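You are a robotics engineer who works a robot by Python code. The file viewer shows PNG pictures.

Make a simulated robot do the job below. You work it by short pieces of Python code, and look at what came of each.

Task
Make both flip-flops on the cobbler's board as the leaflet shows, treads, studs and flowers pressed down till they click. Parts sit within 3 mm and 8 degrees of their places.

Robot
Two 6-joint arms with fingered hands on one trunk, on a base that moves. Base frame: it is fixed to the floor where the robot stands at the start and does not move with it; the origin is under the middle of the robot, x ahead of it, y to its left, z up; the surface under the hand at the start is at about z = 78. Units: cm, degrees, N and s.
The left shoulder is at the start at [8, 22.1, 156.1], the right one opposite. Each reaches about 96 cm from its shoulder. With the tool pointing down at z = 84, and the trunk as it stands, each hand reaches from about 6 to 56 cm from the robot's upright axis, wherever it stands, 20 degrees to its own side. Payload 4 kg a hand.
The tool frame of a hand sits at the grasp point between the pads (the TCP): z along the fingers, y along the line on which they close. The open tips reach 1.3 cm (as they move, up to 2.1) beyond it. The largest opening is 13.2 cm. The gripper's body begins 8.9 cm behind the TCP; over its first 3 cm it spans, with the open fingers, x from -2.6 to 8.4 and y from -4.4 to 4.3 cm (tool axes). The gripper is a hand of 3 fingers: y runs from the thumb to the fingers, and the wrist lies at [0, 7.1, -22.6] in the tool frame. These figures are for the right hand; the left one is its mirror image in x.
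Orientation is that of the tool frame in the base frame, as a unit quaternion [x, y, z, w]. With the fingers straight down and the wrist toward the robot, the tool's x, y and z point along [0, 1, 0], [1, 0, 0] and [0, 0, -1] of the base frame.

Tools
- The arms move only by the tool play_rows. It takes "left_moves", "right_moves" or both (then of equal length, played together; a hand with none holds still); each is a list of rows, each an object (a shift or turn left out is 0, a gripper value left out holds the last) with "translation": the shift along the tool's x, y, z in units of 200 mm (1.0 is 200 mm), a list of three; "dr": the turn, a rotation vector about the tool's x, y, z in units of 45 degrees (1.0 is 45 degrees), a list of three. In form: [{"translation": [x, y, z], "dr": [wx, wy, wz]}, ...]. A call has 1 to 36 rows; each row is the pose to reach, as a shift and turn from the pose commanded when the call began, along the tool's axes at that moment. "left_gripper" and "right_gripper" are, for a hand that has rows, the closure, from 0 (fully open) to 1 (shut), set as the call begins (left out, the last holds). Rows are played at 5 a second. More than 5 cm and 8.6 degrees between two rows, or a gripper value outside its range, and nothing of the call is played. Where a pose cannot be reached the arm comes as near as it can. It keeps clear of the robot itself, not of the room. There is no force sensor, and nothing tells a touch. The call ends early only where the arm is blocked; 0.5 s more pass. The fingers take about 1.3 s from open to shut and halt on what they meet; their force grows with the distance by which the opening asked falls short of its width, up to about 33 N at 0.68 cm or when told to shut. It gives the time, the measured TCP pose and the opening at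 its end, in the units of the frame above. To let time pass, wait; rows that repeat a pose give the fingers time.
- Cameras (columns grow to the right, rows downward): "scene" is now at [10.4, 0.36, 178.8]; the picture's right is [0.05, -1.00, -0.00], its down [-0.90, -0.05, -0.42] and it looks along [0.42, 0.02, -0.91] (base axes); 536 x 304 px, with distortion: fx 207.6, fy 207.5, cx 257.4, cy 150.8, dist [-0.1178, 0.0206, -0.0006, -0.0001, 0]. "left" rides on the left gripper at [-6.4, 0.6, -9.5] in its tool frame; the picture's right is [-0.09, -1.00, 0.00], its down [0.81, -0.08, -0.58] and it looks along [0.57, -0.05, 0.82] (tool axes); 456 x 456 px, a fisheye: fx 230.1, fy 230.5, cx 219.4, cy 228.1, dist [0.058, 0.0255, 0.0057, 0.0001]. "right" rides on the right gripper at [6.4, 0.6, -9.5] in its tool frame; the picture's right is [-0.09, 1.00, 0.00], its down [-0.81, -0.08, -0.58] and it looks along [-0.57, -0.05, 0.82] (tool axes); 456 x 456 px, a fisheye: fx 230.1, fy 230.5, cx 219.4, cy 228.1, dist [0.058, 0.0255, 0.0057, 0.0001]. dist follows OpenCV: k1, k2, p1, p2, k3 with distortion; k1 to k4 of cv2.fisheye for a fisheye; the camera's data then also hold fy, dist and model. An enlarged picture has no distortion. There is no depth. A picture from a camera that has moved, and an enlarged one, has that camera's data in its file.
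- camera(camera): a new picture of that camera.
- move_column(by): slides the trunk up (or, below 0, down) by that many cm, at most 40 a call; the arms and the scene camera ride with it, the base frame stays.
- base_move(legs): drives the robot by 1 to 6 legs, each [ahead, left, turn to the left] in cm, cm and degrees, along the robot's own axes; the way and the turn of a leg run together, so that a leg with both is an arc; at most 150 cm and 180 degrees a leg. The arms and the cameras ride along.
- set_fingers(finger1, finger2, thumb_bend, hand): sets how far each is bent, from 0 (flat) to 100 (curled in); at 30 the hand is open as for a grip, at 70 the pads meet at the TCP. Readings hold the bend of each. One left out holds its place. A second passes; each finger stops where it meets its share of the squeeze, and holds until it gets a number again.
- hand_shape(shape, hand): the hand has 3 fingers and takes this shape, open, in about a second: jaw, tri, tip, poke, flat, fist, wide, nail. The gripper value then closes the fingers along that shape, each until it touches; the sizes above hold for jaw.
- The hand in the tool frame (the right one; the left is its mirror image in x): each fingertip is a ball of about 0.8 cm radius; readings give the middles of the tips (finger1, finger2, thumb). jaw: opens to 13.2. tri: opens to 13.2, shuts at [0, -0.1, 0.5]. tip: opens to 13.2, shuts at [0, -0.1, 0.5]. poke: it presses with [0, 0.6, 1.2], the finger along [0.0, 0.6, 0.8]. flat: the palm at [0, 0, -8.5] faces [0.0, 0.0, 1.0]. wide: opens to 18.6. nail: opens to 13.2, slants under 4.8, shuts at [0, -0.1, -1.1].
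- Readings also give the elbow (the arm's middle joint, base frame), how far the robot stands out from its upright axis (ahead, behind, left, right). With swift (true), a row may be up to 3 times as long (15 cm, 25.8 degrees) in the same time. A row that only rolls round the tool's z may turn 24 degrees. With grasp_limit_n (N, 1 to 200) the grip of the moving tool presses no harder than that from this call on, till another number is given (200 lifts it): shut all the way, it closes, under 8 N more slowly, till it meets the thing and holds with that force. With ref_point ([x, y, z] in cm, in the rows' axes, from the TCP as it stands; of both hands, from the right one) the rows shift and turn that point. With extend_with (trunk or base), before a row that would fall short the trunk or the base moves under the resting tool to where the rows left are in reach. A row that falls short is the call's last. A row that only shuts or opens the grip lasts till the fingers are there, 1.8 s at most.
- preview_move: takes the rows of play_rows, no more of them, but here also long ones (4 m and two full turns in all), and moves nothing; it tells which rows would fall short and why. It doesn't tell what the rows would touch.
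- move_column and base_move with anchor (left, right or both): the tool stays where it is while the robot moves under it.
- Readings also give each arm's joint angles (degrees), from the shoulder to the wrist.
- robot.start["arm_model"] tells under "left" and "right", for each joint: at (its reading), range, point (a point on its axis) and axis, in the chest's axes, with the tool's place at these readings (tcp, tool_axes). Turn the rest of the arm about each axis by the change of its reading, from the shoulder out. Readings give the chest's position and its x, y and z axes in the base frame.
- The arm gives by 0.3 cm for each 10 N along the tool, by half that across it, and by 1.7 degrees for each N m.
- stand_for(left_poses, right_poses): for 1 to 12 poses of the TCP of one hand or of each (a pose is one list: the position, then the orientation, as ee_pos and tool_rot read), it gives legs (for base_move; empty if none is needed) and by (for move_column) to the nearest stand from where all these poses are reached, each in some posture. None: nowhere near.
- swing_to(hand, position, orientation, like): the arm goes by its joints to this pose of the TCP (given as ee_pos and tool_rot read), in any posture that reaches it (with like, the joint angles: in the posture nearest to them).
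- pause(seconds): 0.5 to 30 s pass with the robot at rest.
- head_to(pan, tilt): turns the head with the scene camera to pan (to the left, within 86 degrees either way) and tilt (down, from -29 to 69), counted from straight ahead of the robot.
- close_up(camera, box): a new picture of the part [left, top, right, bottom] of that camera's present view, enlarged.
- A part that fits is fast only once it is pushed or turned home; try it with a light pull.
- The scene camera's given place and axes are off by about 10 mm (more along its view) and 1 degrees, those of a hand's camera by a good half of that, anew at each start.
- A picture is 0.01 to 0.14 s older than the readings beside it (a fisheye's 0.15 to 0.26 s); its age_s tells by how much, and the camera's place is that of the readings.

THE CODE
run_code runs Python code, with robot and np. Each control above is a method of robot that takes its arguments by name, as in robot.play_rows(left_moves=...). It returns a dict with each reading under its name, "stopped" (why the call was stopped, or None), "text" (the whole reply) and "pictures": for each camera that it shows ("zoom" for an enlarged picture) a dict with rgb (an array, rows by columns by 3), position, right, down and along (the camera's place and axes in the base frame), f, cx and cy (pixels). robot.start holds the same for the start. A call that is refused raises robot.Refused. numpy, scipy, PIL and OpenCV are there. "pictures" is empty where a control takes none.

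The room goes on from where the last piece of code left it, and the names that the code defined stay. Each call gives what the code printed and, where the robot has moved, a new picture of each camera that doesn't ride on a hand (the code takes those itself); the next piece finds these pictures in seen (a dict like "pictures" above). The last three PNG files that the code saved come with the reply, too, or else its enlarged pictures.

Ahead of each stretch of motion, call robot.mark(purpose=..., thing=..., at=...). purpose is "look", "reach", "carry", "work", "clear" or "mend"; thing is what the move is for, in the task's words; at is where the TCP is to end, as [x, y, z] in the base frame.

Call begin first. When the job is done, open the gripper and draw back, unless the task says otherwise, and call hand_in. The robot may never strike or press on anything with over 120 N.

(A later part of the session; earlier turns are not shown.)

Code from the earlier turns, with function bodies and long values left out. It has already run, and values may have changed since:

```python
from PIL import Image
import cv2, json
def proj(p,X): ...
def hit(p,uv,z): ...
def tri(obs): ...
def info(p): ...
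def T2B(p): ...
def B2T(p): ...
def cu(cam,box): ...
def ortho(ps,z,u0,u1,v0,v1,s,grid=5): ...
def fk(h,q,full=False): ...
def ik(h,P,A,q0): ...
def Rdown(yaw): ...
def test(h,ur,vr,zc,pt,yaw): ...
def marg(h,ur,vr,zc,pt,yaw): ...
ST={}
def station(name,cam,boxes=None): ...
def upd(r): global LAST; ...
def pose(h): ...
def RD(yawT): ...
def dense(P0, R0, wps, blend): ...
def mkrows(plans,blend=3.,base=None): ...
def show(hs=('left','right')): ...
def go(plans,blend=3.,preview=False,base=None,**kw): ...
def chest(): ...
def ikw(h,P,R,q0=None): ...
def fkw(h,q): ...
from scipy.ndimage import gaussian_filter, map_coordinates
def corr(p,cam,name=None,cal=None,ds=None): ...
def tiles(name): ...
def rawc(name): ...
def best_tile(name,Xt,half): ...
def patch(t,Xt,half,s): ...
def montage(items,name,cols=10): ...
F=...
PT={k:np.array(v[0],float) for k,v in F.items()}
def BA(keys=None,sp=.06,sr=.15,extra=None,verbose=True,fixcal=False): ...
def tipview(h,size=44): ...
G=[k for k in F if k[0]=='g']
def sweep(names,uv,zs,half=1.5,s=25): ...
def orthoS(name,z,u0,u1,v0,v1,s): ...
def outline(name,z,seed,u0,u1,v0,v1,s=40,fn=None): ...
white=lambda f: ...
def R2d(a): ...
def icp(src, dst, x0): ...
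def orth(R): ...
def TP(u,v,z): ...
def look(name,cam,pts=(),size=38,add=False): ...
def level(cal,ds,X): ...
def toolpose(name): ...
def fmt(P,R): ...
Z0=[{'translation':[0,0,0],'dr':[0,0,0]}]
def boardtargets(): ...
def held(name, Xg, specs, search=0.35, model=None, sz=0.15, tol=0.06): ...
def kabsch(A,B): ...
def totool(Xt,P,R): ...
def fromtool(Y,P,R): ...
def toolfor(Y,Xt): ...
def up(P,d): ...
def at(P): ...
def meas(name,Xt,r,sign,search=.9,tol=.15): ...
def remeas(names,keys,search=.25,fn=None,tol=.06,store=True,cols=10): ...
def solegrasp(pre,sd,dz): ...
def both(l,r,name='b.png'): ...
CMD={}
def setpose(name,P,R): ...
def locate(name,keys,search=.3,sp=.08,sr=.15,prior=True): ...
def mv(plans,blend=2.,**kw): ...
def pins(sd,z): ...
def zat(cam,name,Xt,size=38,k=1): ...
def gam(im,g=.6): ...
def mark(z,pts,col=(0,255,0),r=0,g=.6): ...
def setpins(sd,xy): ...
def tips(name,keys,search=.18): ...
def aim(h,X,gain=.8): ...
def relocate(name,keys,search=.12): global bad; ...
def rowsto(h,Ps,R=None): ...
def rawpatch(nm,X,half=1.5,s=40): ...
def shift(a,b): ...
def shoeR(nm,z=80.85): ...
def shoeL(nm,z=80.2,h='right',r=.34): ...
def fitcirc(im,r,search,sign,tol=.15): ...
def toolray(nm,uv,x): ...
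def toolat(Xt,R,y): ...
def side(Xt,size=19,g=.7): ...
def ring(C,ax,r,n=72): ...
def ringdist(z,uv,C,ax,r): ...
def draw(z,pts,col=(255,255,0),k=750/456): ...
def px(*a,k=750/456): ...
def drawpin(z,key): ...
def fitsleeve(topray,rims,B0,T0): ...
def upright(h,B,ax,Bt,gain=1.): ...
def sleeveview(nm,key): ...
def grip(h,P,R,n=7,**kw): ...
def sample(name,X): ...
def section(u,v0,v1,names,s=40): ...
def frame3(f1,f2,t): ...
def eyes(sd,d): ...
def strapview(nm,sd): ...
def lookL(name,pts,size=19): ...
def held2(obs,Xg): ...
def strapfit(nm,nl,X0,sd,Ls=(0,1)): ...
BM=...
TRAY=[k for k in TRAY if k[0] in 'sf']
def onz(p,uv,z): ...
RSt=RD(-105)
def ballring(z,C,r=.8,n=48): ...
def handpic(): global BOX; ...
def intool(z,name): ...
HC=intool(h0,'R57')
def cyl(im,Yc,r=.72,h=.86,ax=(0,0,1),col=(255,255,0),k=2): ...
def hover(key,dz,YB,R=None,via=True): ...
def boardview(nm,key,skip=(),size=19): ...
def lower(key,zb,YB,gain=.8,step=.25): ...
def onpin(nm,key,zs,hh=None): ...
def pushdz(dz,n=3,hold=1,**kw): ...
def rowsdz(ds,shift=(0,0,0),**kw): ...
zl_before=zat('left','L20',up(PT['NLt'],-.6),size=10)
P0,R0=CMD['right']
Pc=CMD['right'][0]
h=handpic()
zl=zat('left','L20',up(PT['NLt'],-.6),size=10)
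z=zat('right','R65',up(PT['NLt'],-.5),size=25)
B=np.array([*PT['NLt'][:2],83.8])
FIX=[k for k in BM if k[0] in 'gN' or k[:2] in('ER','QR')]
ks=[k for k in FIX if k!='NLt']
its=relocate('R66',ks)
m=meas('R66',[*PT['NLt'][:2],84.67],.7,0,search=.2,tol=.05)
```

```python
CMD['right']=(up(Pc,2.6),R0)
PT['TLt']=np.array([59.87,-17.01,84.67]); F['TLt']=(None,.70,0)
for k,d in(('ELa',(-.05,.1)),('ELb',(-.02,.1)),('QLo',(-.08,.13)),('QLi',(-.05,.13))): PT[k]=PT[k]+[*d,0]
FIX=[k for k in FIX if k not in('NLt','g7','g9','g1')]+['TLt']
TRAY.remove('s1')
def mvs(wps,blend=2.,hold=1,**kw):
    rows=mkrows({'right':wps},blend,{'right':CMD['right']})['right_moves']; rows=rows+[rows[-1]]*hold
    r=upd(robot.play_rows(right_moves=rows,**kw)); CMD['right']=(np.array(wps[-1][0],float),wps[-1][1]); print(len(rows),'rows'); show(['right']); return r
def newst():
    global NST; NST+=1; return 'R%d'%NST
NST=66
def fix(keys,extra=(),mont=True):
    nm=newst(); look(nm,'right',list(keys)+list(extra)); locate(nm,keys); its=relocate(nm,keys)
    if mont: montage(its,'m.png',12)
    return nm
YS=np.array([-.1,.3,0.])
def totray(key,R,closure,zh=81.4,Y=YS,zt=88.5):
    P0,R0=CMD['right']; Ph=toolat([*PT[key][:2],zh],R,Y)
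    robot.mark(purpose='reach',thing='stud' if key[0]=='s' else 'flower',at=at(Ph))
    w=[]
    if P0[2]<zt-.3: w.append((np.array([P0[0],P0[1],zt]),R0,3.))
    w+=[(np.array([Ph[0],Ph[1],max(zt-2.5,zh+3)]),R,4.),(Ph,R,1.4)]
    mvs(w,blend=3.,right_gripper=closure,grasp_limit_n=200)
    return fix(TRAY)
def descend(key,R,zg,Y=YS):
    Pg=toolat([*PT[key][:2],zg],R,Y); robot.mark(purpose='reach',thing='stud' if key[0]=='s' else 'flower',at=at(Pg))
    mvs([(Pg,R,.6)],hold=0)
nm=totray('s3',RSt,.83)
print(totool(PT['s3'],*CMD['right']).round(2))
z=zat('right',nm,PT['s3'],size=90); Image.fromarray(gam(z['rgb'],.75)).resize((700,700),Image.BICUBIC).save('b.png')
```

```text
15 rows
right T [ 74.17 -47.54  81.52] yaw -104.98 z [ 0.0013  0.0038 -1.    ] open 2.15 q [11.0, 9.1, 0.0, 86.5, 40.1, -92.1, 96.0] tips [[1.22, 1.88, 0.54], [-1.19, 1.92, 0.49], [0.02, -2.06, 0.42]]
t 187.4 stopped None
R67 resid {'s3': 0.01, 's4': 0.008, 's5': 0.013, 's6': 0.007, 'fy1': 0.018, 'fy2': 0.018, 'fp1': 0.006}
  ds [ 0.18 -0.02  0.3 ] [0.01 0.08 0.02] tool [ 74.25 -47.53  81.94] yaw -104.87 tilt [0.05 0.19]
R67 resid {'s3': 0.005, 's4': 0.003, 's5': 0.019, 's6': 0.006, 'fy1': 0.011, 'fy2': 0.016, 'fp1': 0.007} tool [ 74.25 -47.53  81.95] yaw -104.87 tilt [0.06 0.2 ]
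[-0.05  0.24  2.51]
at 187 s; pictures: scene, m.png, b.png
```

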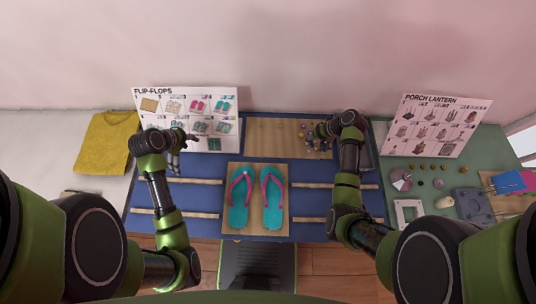

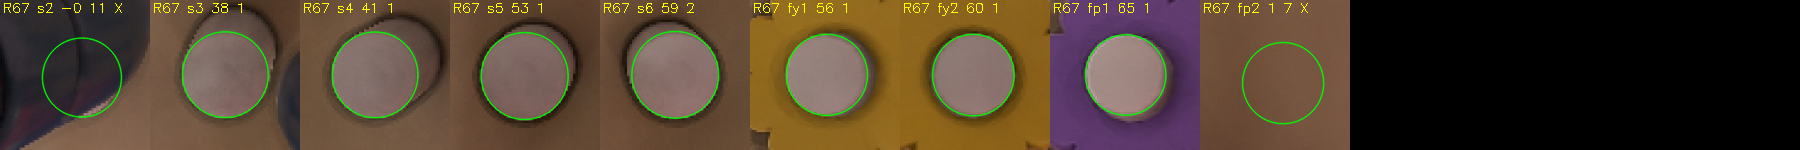

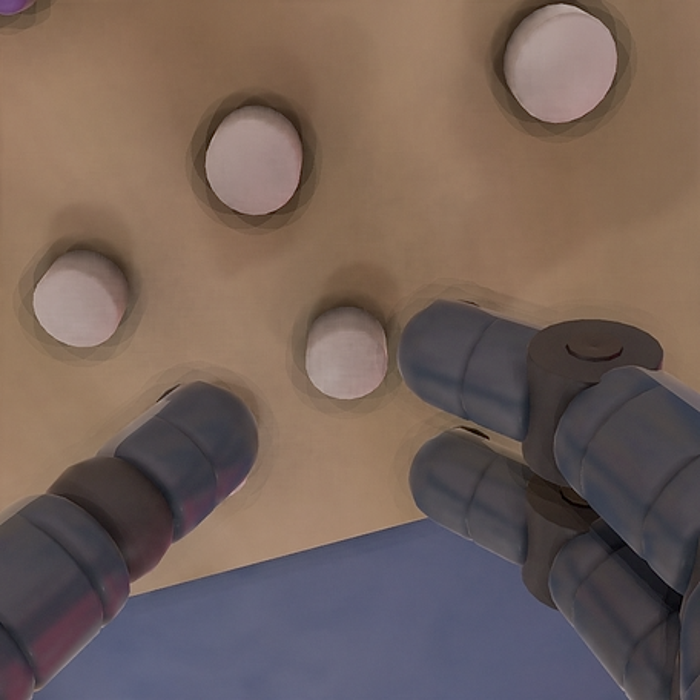

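```python
upd(robot.pause(seconds=.5)); show(['right'])
TRAY=[k for k in TRAY if k!='fp2']
CMD['right']=(up(CMD['right'][0],-.35),CMD['right'][1])
nm=fix(TRAY,extra=[PT['fp2']],mont=False); print(totool(PT['s3'],*CMD['right']).round(2))
z=zat('right',nm,PT['fp2'],size=60); draw(z,ring(PT['fp2'],[0,0,1],.455,24)); Image.fromarray(z['big']).save('b.png')
```

```text
right T [ 74.16 -47.53  81.5 ] yaw -104.98 z [ 0.0032  0.0031 -1.    ] open 2.15 q [11.0, 9.1, 0.0, 86.5, 40.1, -92.0, 96.0] tips [[1.22, 1.88, 0.54], [-1.19, 1.92, 0.49], [0.02, -2.06, 0.42]]
t 187.9 stopped None
R68 resid {'s3': 0.008, 's4': 0.007, 's5': 0.015, 's6': 0.01, 'fy1': 0.01, 'fy2': 0.014, 'fp1': 0.004}
  ds [ 0.16 -0.05  0.  ] [0.04 0.07 0.03] tool [ 74.23 -47.53  81.63] yaw -104.86 tilt [0.11 0.2 ]
R68 resid {'s3': 0.005, 's4': 0.003, 's5': 0.021, 's6': 0.01, 'fy1': 0.011, 'fy2': 0.016, 'fp1': 0.006} tool [ 74.23 -47.53  81.63] yaw -104.87 tilt [0.12 0.22]
[-0.03  0.23  2.18]
at 188 s; pictures: scene, b.png
```

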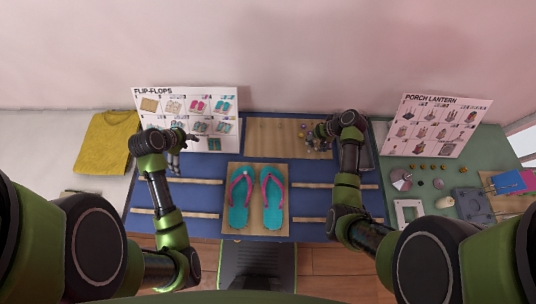

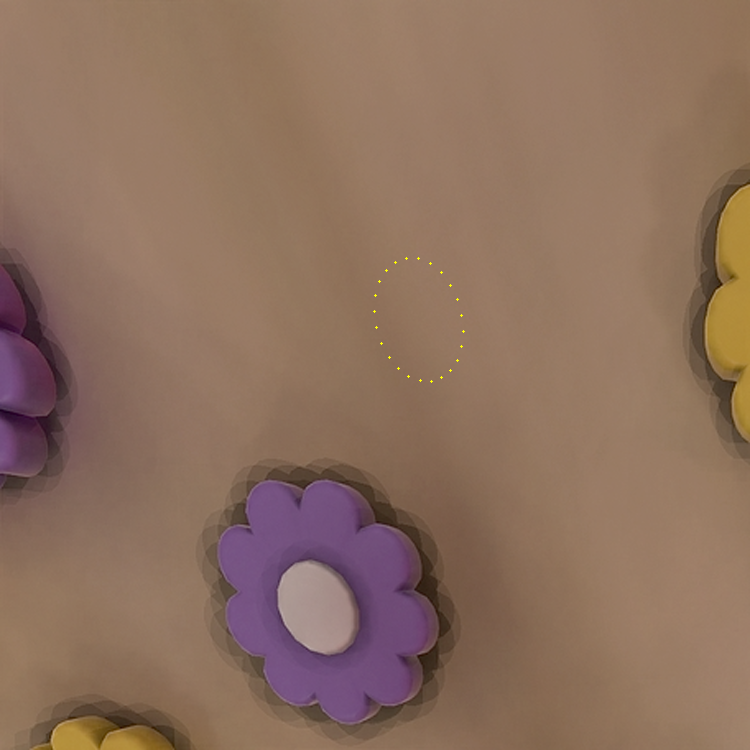

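```python
Xn=onz(z,px(317,607),79.7); m=meas(nm,Xn,.455,-1,search=.3,tol=.08); print(Xn.round(2), m and m['X'].round(2))
old=PT['fp2'].copy(); its=[]
for s in ['S0','S2','S4','R31','R32','R33','R34','R39','R43','R45','S5','R54']:
    C=np.array([83.,-47.,79.7]); b=best_tile(s,C,2.)
    p=b[2] if b is not None and b[3]>0 else rawc(s)
    im,n=patch(p,C,7.,20); im=np.ascontiguousarray(gam(im,.8)); its.append((s,cv2.resize(im,(280,280))))
montage(its,'a.png',6)
```

```text
[ 82.13 -45.69  79.7 ] None
at 188 s; pictures: a.png
```

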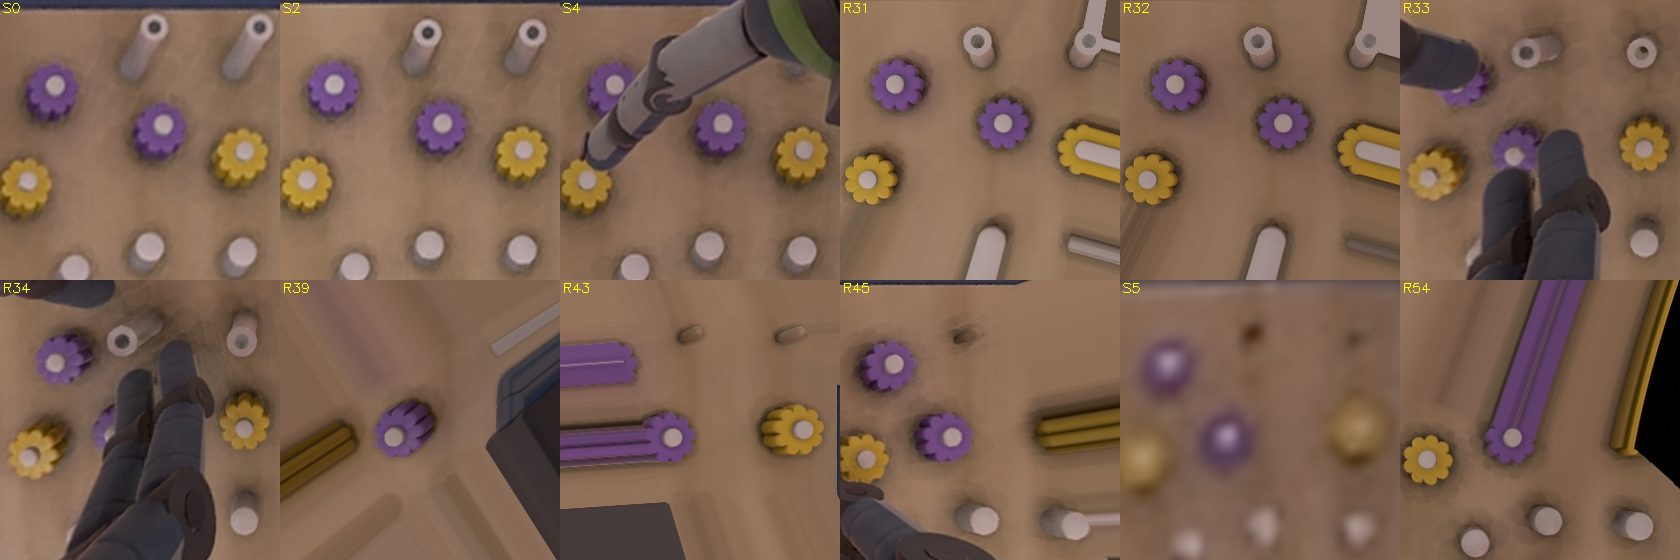

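```python
for s in('R31','R32','R33'): print(s,fmt(*toolpose(s)),ST[s]['read'].get('time'))
PT['fp2']=Xn.copy(); m=meas('R54',Xn,.455,-1,search=.3,tol=.08); print(m and m['X'].round(2)); TRAY.append('fp2')
def descend(key,R,zg,Y=YS):
    Pg=toolat([*PT[key][:2],zg],R,Y); robot.mark(purpose='reach',thing='stud' if key[0]=='s' else 'flower',at=at(Pg))
    P0,R0=CMD['right']; Ps=[P0+(Pg-P0)*np.array([min(1,s*1.6),min(1,s*1.6),s]) for s in(.25,.6,.88,1.)]
    upd(robot.play_rows(right_moves=rowsto('right',Ps,R))); CMD['right']=(Pg,R); show(['right'])
def closeon(lim=5,n=4):
    upd(robot.play_rows(right_moves=Z0*1 if n==0 else [Z0[0]]*n,right_gripper=1.,grasp_limit_n=lim)); show(['right'])
descend('s3',RSt,80.13)
closeon(n=5)
TRAY.remove('s3')
nm=fix(TRAY,mont=False); h0=handpic()
Y0=totool(PT['s3'],*CMD['right']); print(Y0.round(2))
Image.fromarray(cyl(h0['rgb'],[Y0[0],.2,Y0[2]])).save('b.png')
```

```text
R31 [ 75.03 -47.1   90.93] yaw -99.92 tilt [-0.08  0.02] None
R32 [ 74.99 -46.97  90.98] yaw -99.94 tilt [-0.12 -0.03] 103.5
R33 [ 85.49 -47.35  84.66] yaw -142.66 tilt [0.13 0.1 ] 106.3
None
right T [ 74.36 -47.32  80.07] yaw -104.98 z [ 0.0032  0.0031 -1.    ] open 2.15 q [10.9, 9.4, 0.0, 83.6, 40.1, -90.0, 94.4] tips [[1.22, 1.88, 0.54], [-1.19, 1.92, 0.49], [0.02, -2.06, 0.42]]
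t 189.1 stopped None
right T [ 74.37 -47.32  80.08] yaw -104.75 z [ 0.0018 -0.007  -1.    ] open 0.38 q [10.6, 9.3, 0.0, 83.8, 39.6, -89.9, 94.6] tips [[1.26, 1.0, 0.49], [-1.2, 1.11, 0.49], [0.02, -0.93, 0.43]]
t 191.0 stopped None
R69 resid {'s4': 0.004, 's5': 0.011, 's6': 0.008, 'fy1': 0.01, 'fy2': 0.014, 'fp1': 0.011, 'fp2': 0.011}
  ds [ 0.11 -0.04 -0.  ] [0.2  0.15 0.07] tool [ 74.38 -47.45  80.15] yaw -104.88 tilt [ 0.14 -0.06]
R69 resid {'s4': 0.002, 's5': 0.011, 's6': 0.011, 'fy1': 0.009, 'fy2': 0.018, 'fp1': 0.011, 'fp2': 0.011} tool [ 74.38 -47.45  80.15] yaw -104.87 tilt [ 0.15 -0.05]
[-0.16  0.34  0.71]
at 191 s; pictures: scene, b.png
```

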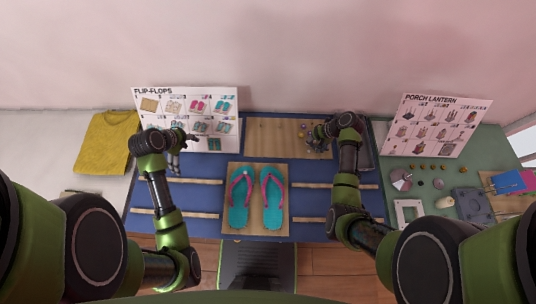

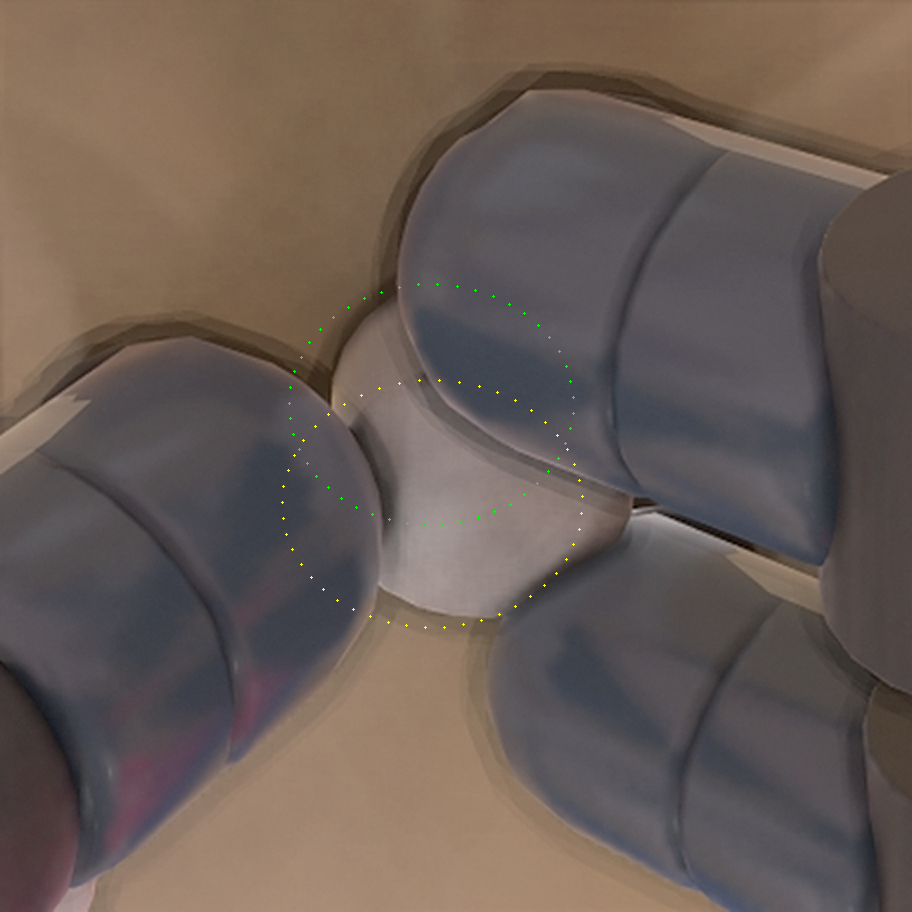

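```python
def fitstud(h,Y0,r=.70,hh=.87):
    im=gaussian_filter(h['rgb'].astype(float),(1.2,1.2,0)); s=im.sum(2)+1; rn=im[...,0]/s; gn=im[...,1]/s; bn=im[...,2]/s
    fing=((im[...,2]>im[...,0]*.93)&(im[...,1]<im[...,0]*1.3)&(im.mean(2)<1.0*np.percentile(im[225:265,195:235].mean(2),30)*.72))
    fing=cv2.dilate(fing.astype(np.uint8),np.ones((7,7),np.uint8))>0
    def sil(Y):
        q=np.vstack([proj(HC,ring(Y,[0,0,1],r,120)),proj(HC,ring(Y+[0,0,hh],[0,0,1],r,120))]); H=q[ConvexHull(q).vertices]; n=H-H.mean(0); return H,n/np.linalg.norm(n,axis=1,keepdims=True)
    def sc(Y):
        H,n=sil(Y); g=lambda p:np.stack([map_coordinates(im[...,c],[p[:,1],p[:,0]],order=1) for c in range(3)],-1)
        a=g(H-2*n); b=g(H+2*n); ok=~(fing[(H[:,1]+2*n[:,1]).astype(int),(H[:,0]+2*n[:,0]).astype(int)]|fing[(H[:,1]-2*n[:,1]).astype(int),(H[:,0]-2*n[:,0]).astype(int)])
        white=(np.abs(a[:,1]-a[:,2])<.13*a[:,1])&(a[:,0]>a[:,1]*.98)&(a[:,0]<a[:,1]*1.4)
        return (np.minimum(np.linalg.norm(a-b,axis=1),35)*ok*white).sum()
    best=max(((sc(np.array(Y0)+[dx,dy,0]),dx,dy) for dx in np.arange(-.2,.21,.025) for dy in np.arange(-.3,.31,.025)))
    return np.array(Y0)+[best[1],best[2],0]
from scipy.spatial import ConvexHull
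Yg=fitstud(h0,[-.12,.3,Y0[2]]); print('in grip',Yg.round(2))
def carry(key,YB,R,dz=.6,zt=88.,thing='stud',lift=(.3,.9,1.7)):
    P0,R0=CMD['right']; Ph=toolat(up(PT[key],dz),R,YB)
    robot.mark(purpose='carry',thing=thing,at=at(Ph))
    zt2=max(zt,Ph[2]+1.6)
    w=[(up(P0,1.6),R0,.8),(np.array([P0[0],P0[1],zt-2]),R0,2.5),(np.array([*(P0*.55+Ph*.45)[:2],zt2]),R,3.5),(np.array([Ph[0],Ph[1],zt2]),R,3.5),(up(Ph,.5),R,1.6),(Ph,R,.3)]
    mvs(w,blend=1.8,hold=1)
YB=Yg+[0,0,.87+.06]
carry('NLa',YB,RSt)
def check(key,YT,zl_size=14):
    ks=[k for k in FIX if k not in(key,'E'+key[1:])]; nm=fix(ks); h=handpic(); Y=fitstud(h,YT); B=fromtool(Y+[0,0,.87],*CMD['right'])
    print('stud in tool',Y.round(2),'bottom',B.round(2),'err',(B-PT[key]).round(2))
    zl=zat('left','L20',up(PT[key],.5),size=zl_size); drawpin(zl,key); draw(zl,ring(B,[0,0,1],.7,36))
    Image.fromarray(np.hstack([zl['big'],cv2.resize(cyl(h['rgb'],Y),(750,750),interpolation=cv2.INTER_AREA)])).save('b.png'); return nm,Y
nm,YT=check('NLa',Yg+[0,0,.06])
```

```text
in grip [-0.15  0.48  0.71]
24 rows
right T [ 47.65 -11.84  83.95] yaw -104.75 z [ 0.0018 -0.007  -1.    ] open 0.01 q [-59.0, -9.8, 0.0, 111.3, 11.7, -63.4, 161.5] tips [[1.18, 0.6, 0.45], [-1.18, 0.68, 0.46], [0.01, -0.23, 0.24]]
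t 196.0 stopped None
R70 resid {'g10': 0.031, 'NLb': 0.065, 'NRa': 0.026, 'ERa': 0.009}
  ds [ 0.04 -0.11  0.03] [ 0.06  0.06 -0.01] tool [ 47.56 -11.88  83.98] yaw -104.85 tilt [ 0.13 -0.24]
R70 resid {'g10': 0.02, 'NLb': 0.07, 'NRa': 0.023, 'ERa': 0.009} tool [ 47.55 -11.89  83.96] yaw -104.82 tilt [ 0.12 -0.3 ]
stud in tool [0.05 0.23 0.77] bottom [ 47.54 -12.13  82.32] err [0.38 0.22 0.42]
at 196 s; pictures: scene, m.png, b.png
```

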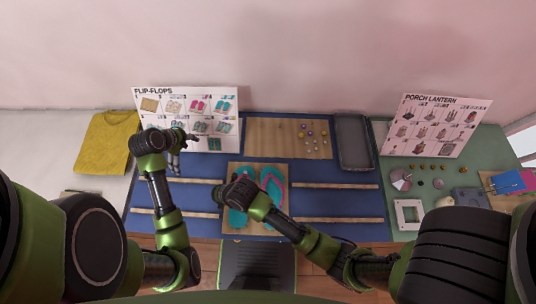

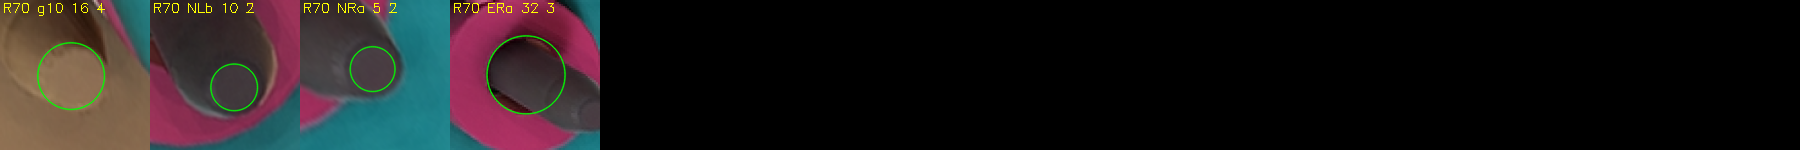

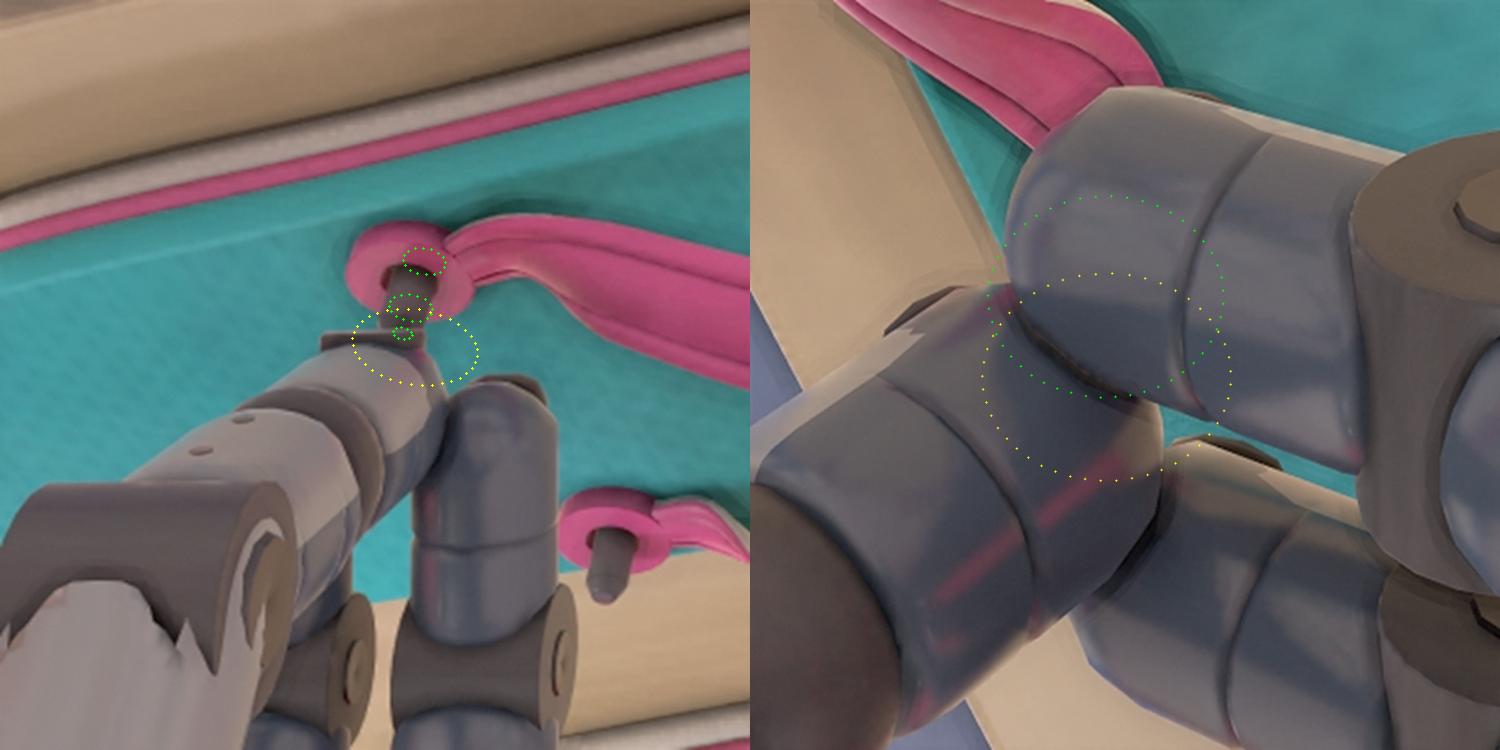

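```python
ST['S6']=dict(cam='scene',raw=robot.camera(camera='scene')['pictures']['scene'],tiles=[])
z=zat('scene','S6',PT['s3']); draw(z,ring(PT['s3'],[0,0,1],.7,16),k=2); Image.fromarray(z['big']).save('a.png')
z2=cu('scene',[190,105,390,245]); Image.fromarray(gam(z2['rgb'],.8)).resize((1300,int(1300*z2['rgb'].shape[0]/z2['rgb'].shape[1])),Image.BICUBIC).save('b.png')
```

```text
at 196 s; pictures: a.png, b.png
```

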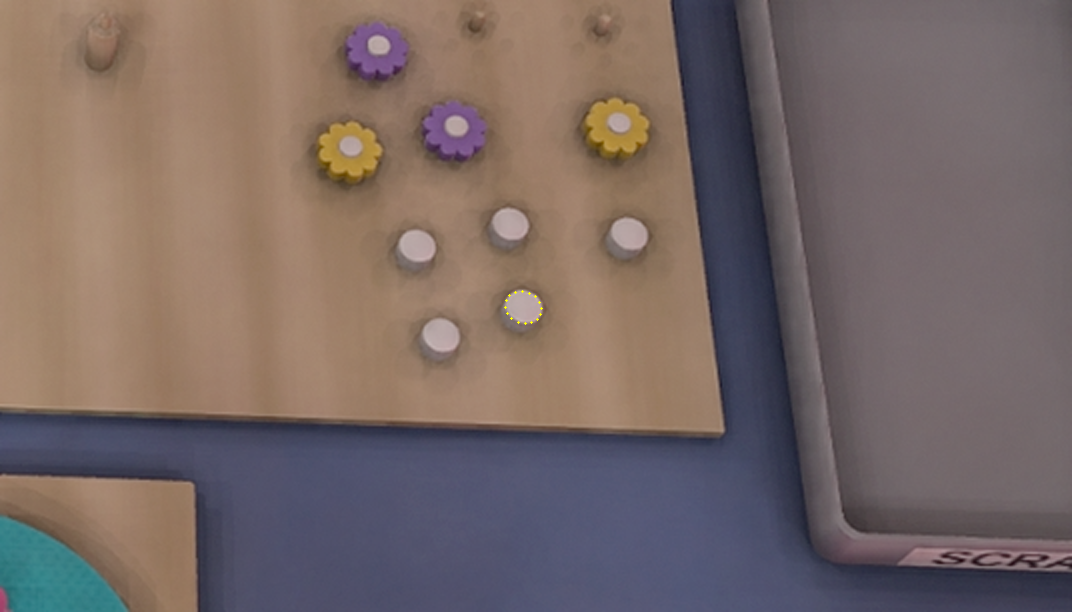

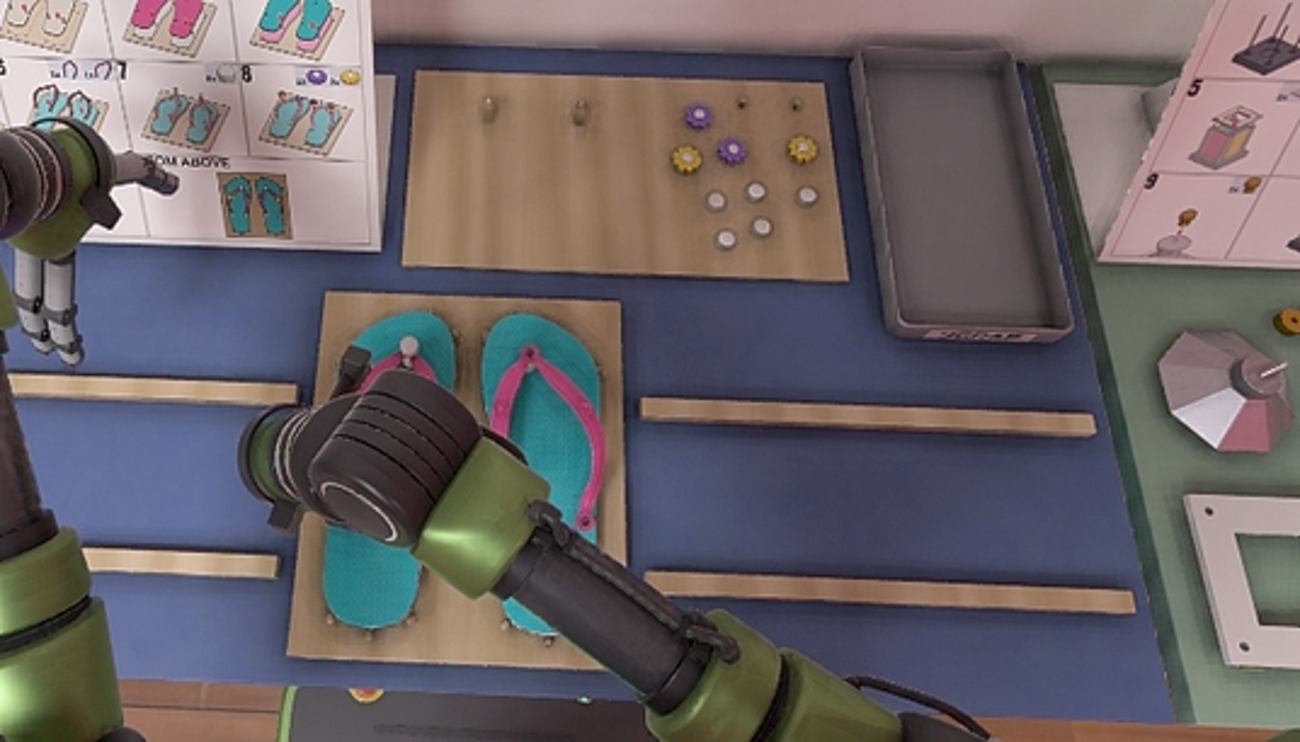

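```python
TRAY.append('s3')
def totray(key,R,closure,zh=81.3,Y=YS,zt=88.,purpose='reach'):
    P0,R0=CMD['right']; Ph=toolat([*PT[key][:2],zh],R,Y)
    robot.mark(purpose=purpose,thing='stud' if key[0]=='s' else 'flower',at=at(Ph))
    w=[]
    if P0[2]<zt-.3: w.append((np.array([P0[0],P0[1],zt]),R0,3.))
    w+=[(np.array([*(P0*.45+Ph*.55)[:2],max(zt,P0[2])]),R,4.5),(np.array([Ph[0],Ph[1],zh+3.5]),R,4.),(up(Ph,.4),R,1.7),(Ph,R,.3)]
    mvs(w,blend=2.5,right_gripper=closure,grasp_limit_n=200)
    return fix(TRAY)
nm=totray('s3',RSt,.83,purpose='mend')
m=meas(nm,PT['s3'],.71,-1,search=.4,tol=.05); print((m['X']-PT['s3']).round(2),m['ok'])
print(totool(PT['s3'],*CMD['right']).round(2))
```

```text
19 rows
right T [ 74.09 -47.59  81.01] yaw -105.32 z [-0.0031  0.0032 -1.    ] open 2.24 q [11.1, 9.1, 0.0, 85.6, 40.0, -91.4, 95.8] tips [[1.22, 1.86, 0.52], [-1.15, 1.8, 0.5], [-0.01, -2.01, 0.41]]
t 200.3 stopped None
R71 resid {'s2': 0.055, 's4': 0.015, 's5': 0.021, 's6': 0.009, 'fy1': 0.015, 'fy2': 0.014, 'fp1': 0.01, 'fp2': 0.017, 's3': 0.056}
  ds [-0.01  0.01 -0.  ] [-0.17 -0.05 -0.02] tool [ 74.08 -47.58  81.09] yaw -105.27 tilt [-0.17 -0.02]
R71 resid {'s4': 0.005, 's5': 0.018, 's6': 0.019, 'fy1': 0.015, 'fy2': 0.012, 'fp1': 0.008, 'fp2': 0.014, 's3': 0.06} tool [ 74.08 -47.59  81.09] yaw -105.26 tilt [-0.18  0.02]
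[ 0.04 -0.05  0.  ] True
[0.11 0.12 1.65]
at 200 s; pictures: scene, m.png
```

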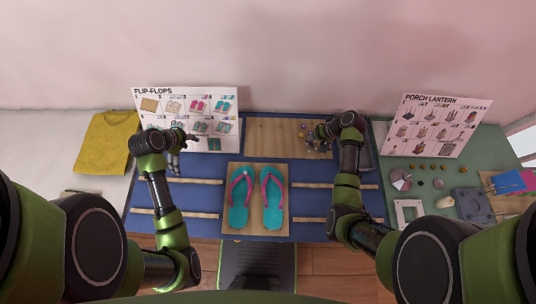

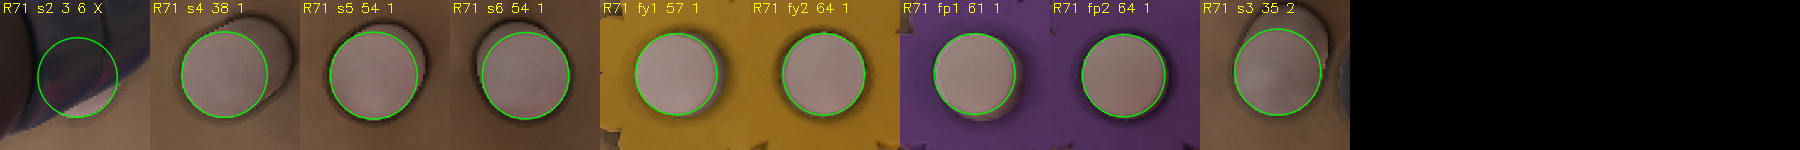

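```python
PT['s3']=m['X'].copy()
descend('s3',RSt,80.03)
closeon(lim=3,n=5)
TRAY.remove('s3'); Pc=CMD['right']
nm=fix(TRAY,mont=False); h0=handpic()
Y0=totool(PT['s3'],*CMD['right']); Yg=fitstud(h0,[-.1,.3,Y0[2]]); print(Y0.round(2),Yg.round(2))
Image.fromarray(cyl(h0['rgb'],Yg)).save('b.png')
```

```text
right T [ 74.45 -47.6   80.08] yaw -105.21 z [ 0.0032  0.0031 -1.    ] open 2.25 q [11.0, 9.4, 0.0, 83.5, 40.1, -89.8, 94.4] tips [[1.22, 1.86, 0.52], [-1.15, 1.8, 0.5], [-0.01, -2.01, 0.41]]
t 201.8 stopped None
right T [ 74.42 -47.58  80.07] yaw -105.21 z [ 0.0013  0.0038 -1.    ] open 0.61 q [11.0, 9.4, 0.0, 83.5, 40.1, -89.8, 94.4] tips [[1.2, 1.01, 0.56], [-1.22, 1.01, 0.5], [0.0, -1.24, 0.42]]
t 203.2 stopped None
R72 resid {'s4': 0.001, 's5': 0.014, 's6': 0.017, 'fy1': 0.018, 'fy2': 0.021, 'fp1': 0.006, 'fp2': 0.014}
  ds [ 0.09 -0.02  0.01] [0.01 0.05 0.16] tool [ 74.41 -47.58  80.1 ] yaw -105.15 tilt [0.14 0.13]
R72 resid {'s4': 0.003, 's5': 0.013, 's6': 0.018, 'fy1': 0.015, 'fy2': 0.018, 'fp1': 0.008, 'fp2': 0.013} tool [ 74.41 -47.58  80.1 ] yaw -105.16 tilt [0.17 0.18]
[-0.16  0.26  0.66] [-0.08  0.23  0.66]
at 203 s; pictures: scene, b.png
```

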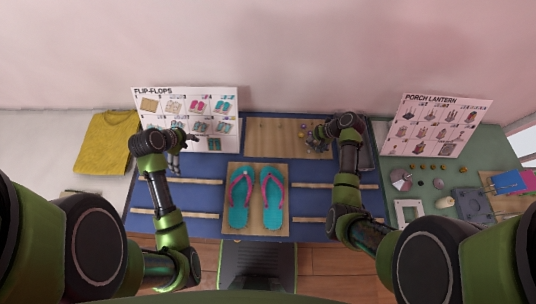

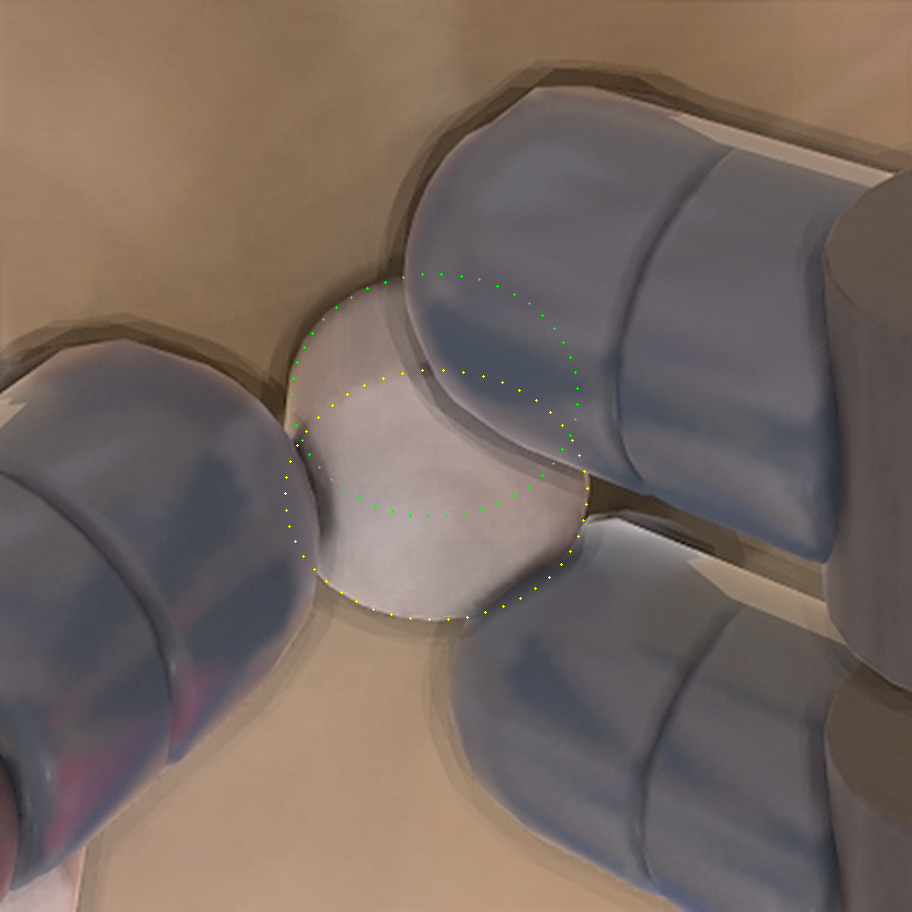

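```python
def liftcheck(thing='stud'):
    robot.mark(purpose='carry',thing=thing,at=at(up(CMD['right'][0],1.3)))
    rowsdz([.1,.35,.8,1.2,1.3]); h=handpic(); return h
h1=liftcheck(); Y1=fitstud(h1,Yg); print(Yg.round(2),Y1.round(2))
Image.fromarray(np.hstack([cyl(h0['rgb'],Yg),cyl(h1['rgb'],Yg)])).save('a.png')
```

```text
right T [ 74.35 -47.47  81.34] yaw -105.21 z [ 0.0032  0.0031 -1.    ] open 0.61 q [10.9, 9.3, 0.0, 85.8, 40.1, -91.3, 95.9] tips [[1.2, 1.01, 0.56], [-1.22, 1.01, 0.5], [0.01, -1.11, 0.42]]
t 204.6 stopped None
[-0.08  0.23  0.66] [-0.08  0.25  0.66]
at 205 s; pictures: scene, a.png
```

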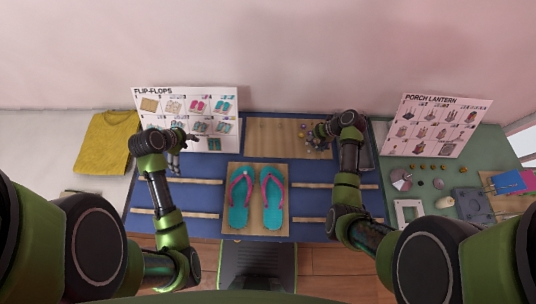

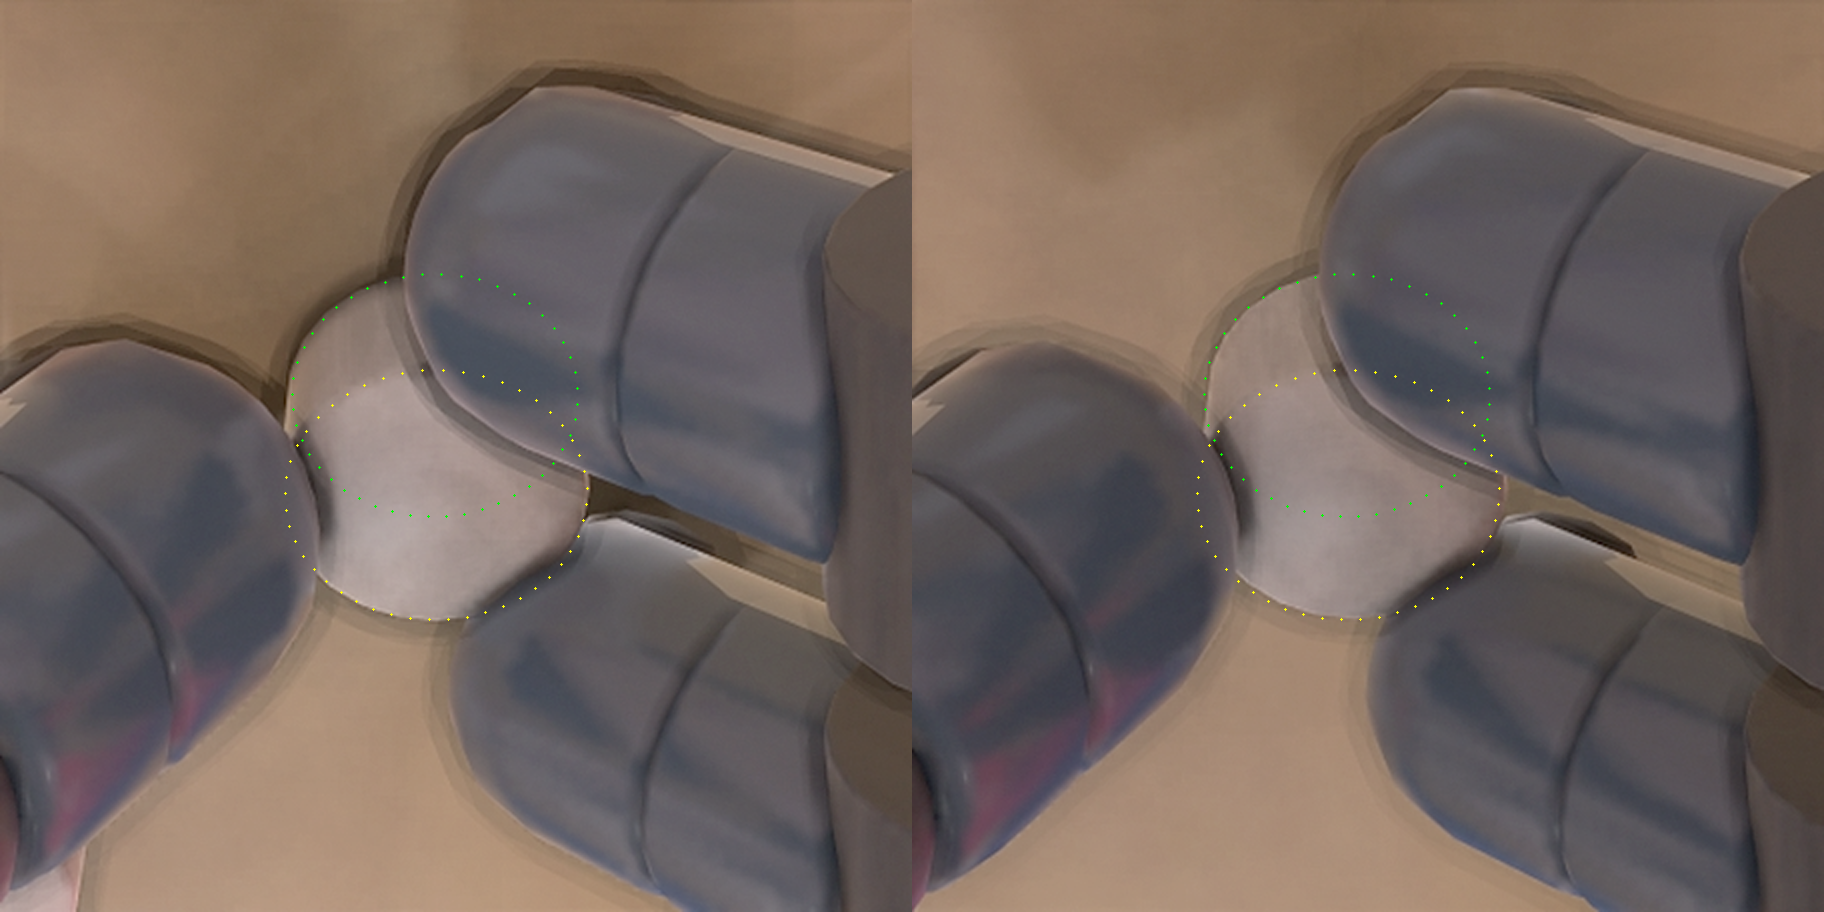

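```python
def carry(key,YB,R,dz=.75,zt=88.,thing='stud'):
    P0,R0=CMD['right']; Ph=toolat(up(PT[key],dz),R,YB)
    robot.mark(purpose='carry',thing=thing,at=at(Ph))
    zt2=max(zt,Ph[2]+1.6)
    w=[(np.array([P0[0],P0[1],P0[2]+3.5]),R0,2.5),(np.array([*(P0*.6+Ph*.4)[:2],zt2]),R,3.8),(np.array([Ph[0],Ph[1],zt2]),R,3.8),(up(Ph,.4),R,1.6),(Ph,R,.3)]
    mvs(w,blend=2.,hold=1)
print({k:(PT[k].round(1).tolist(),k in F) for k in G if k in PT})
FIX=FIX+[k for k in('g7','g9','ELa','ELb','QLo','QLi') if k not in FIX]
YT=Y1+[0,0,.01]
carry('NLa',YT+[0,0,.87],RSt)
nm,YT=check('NLa',YT)
```

```text
{'g1': ([59.9, -10.8, 79.7], True), 'g2': ([64.7, -18.0, 79.7], True), 'g3': ([62.7, -20.7, 79.7], True), 'g4': ([62.7, -23.1, 79.7], True), 'g5': ([64.7, -25.7, 79.7], True), 'g6': ([59.9, -33.0, 79.7], True), 'g7': ([39.4, -12.0, 79.7], True), 'g8': ([38.3, -15.1, 79.7], True), 'g9': ([39.4, -18.3, 79.7], True), 'g10': ([39.4, -25.5, 79.7], True), 'g11': ([38.3, -28.7, 79.7], True), 'g12': ([39.4, -31.8, 79.7], True)}
21 rows
right T [ 47.24 -12.03  84.24] yaw -104.75 z [-0.0025 -0.0012 -1.    ] open 0.01 q [-58.9, -10.5, 0.0, 112.2, 12.1, -63.5, 161.5] tips [[1.18, 0.5, 0.5], [-1.19, 0.52, 0.53], [0.06, -0.51, 0.29]]
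t 209.1 stopped None
R73 resid {'g10': 0.035, 'NLb': 0.021, 'NRa': 0.039, 'ERa': 0.03, 'ELb': 0.019, 'QLi': 0.024}
  ds [ 0.12  0.02 -0.02] [-0.11 -0.02 -0.06] tool [ 47.34 -12.15  84.15] yaw -104.88 tilt [-0.07 -0.16]
R73 resid {'g10': 0.037, 'NLb': 0.008, 'NRa': 0.042, 'ERa': 0.032, 'ELb': 0.004, 'QLi': 0.011} tool [ 47.36 -12.14  84.14] yaw -104.91 tilt [-0.09 -0.23]
stud in tool [0.07 0.05 0.67] bottom [ 47.41 -12.21  82.6 ] err [0.25 0.14 0.7 ]
at 209 s; pictures: scene, m.png, b.png
```

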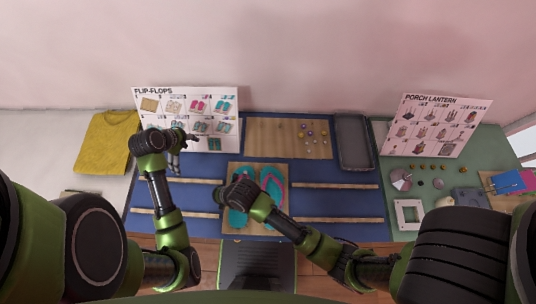

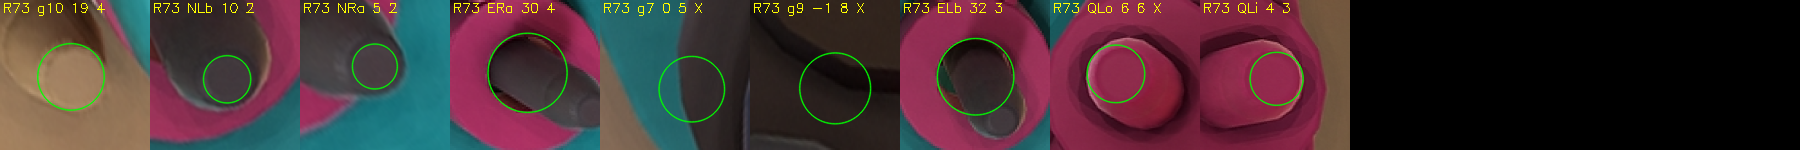

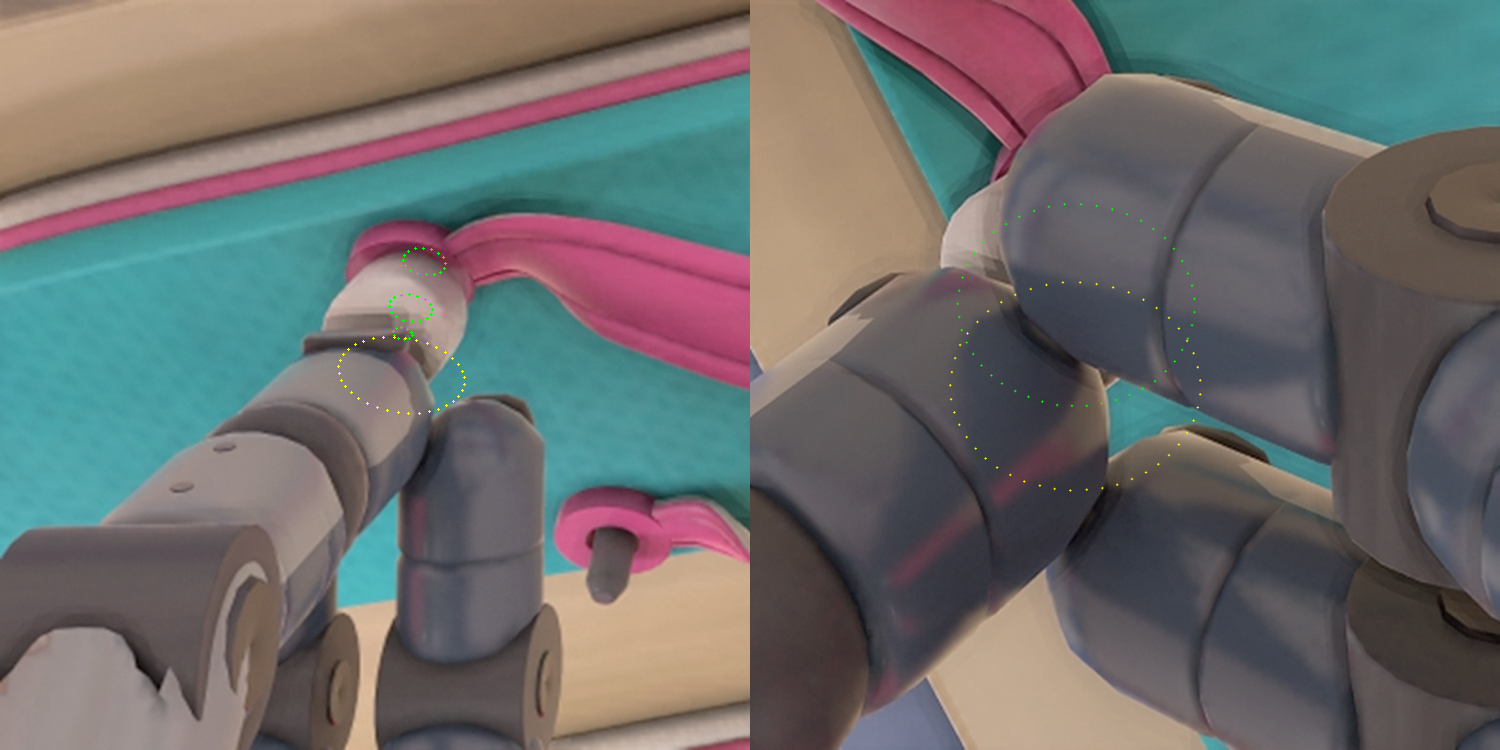

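```python
lookL('L21',['NLb','ELb','QLo','QLi','NRt','ERt','TLt','ERb','NRb','g1','g7','QRi','QRo'])
kl=['NLb','ELb','QLo','QLi','NRt','ERt','TLt','ERb','NRb','g1','g7','g2','g4']
keep=CMD['left']; its=relocate('L21',kl,search=.15); CMD['left']=keep; montage(its,'m.png',12)
def sidestud(key,zbs,nm='L21',size=10):
    z0=zat('left',nm,up(PT[key],-.4),size=size); out=[]
    c=proj(z0,T2B(up(PT[key],-.4))); s=z0['f']/np.linalg.norm(T2B(PT[key])-z0['position']); k=600/(3.2*s)
    M=np.array([[k,0,300-c[0]*k],[0,k,300-c[1]*k]]); base=cv2.warpAffine(gam(z0['rgb'],.7),M,(600,600),flags=cv2.INTER_CUBIC)
    for zb in zbs:
        im=base.copy()
        if zb:
            B=np.array([*PT[key][:2],zb])
            for C,col in((B,(0,255,0)),(up(B,.87),(255,255,0))):
                for q in proj(z0,T2B(ring(C,[0,0,1],.7,36))): cv2.circle(im,(int(round(300+(q[0]-c[0])*k)),int(round(300+(q[1]-c[1])*k))),1,col,-1)
            cv2.putText(im,'%.2f'%zb,(5,25),0,.8,(255,255,0),2)
        out.append(im)
    return np.hstack(out)
La0=sidestud('NLa',[None,81.25,81.4]); Image.fromarray(La0).save('a.png')
```

```text
L21 ds [ 0.11 -0.13  0.  ] [ 0.02 -0.05 -0.07]
L21 resid {'NLb': 0.019, 'ELb': 0.014, 'QLo': 0.024, 'QLi': 0.004, 'ERt': 0.017, 'TLt': 0.002, 'ERb': 0.024, 'g1': 0.012, 'g4': 0.004} tool [62.98  5.14 92.11] yaw 157.96 tilt [-0.04  0.16]
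at 209 s; pictures: m.png, a.png
```

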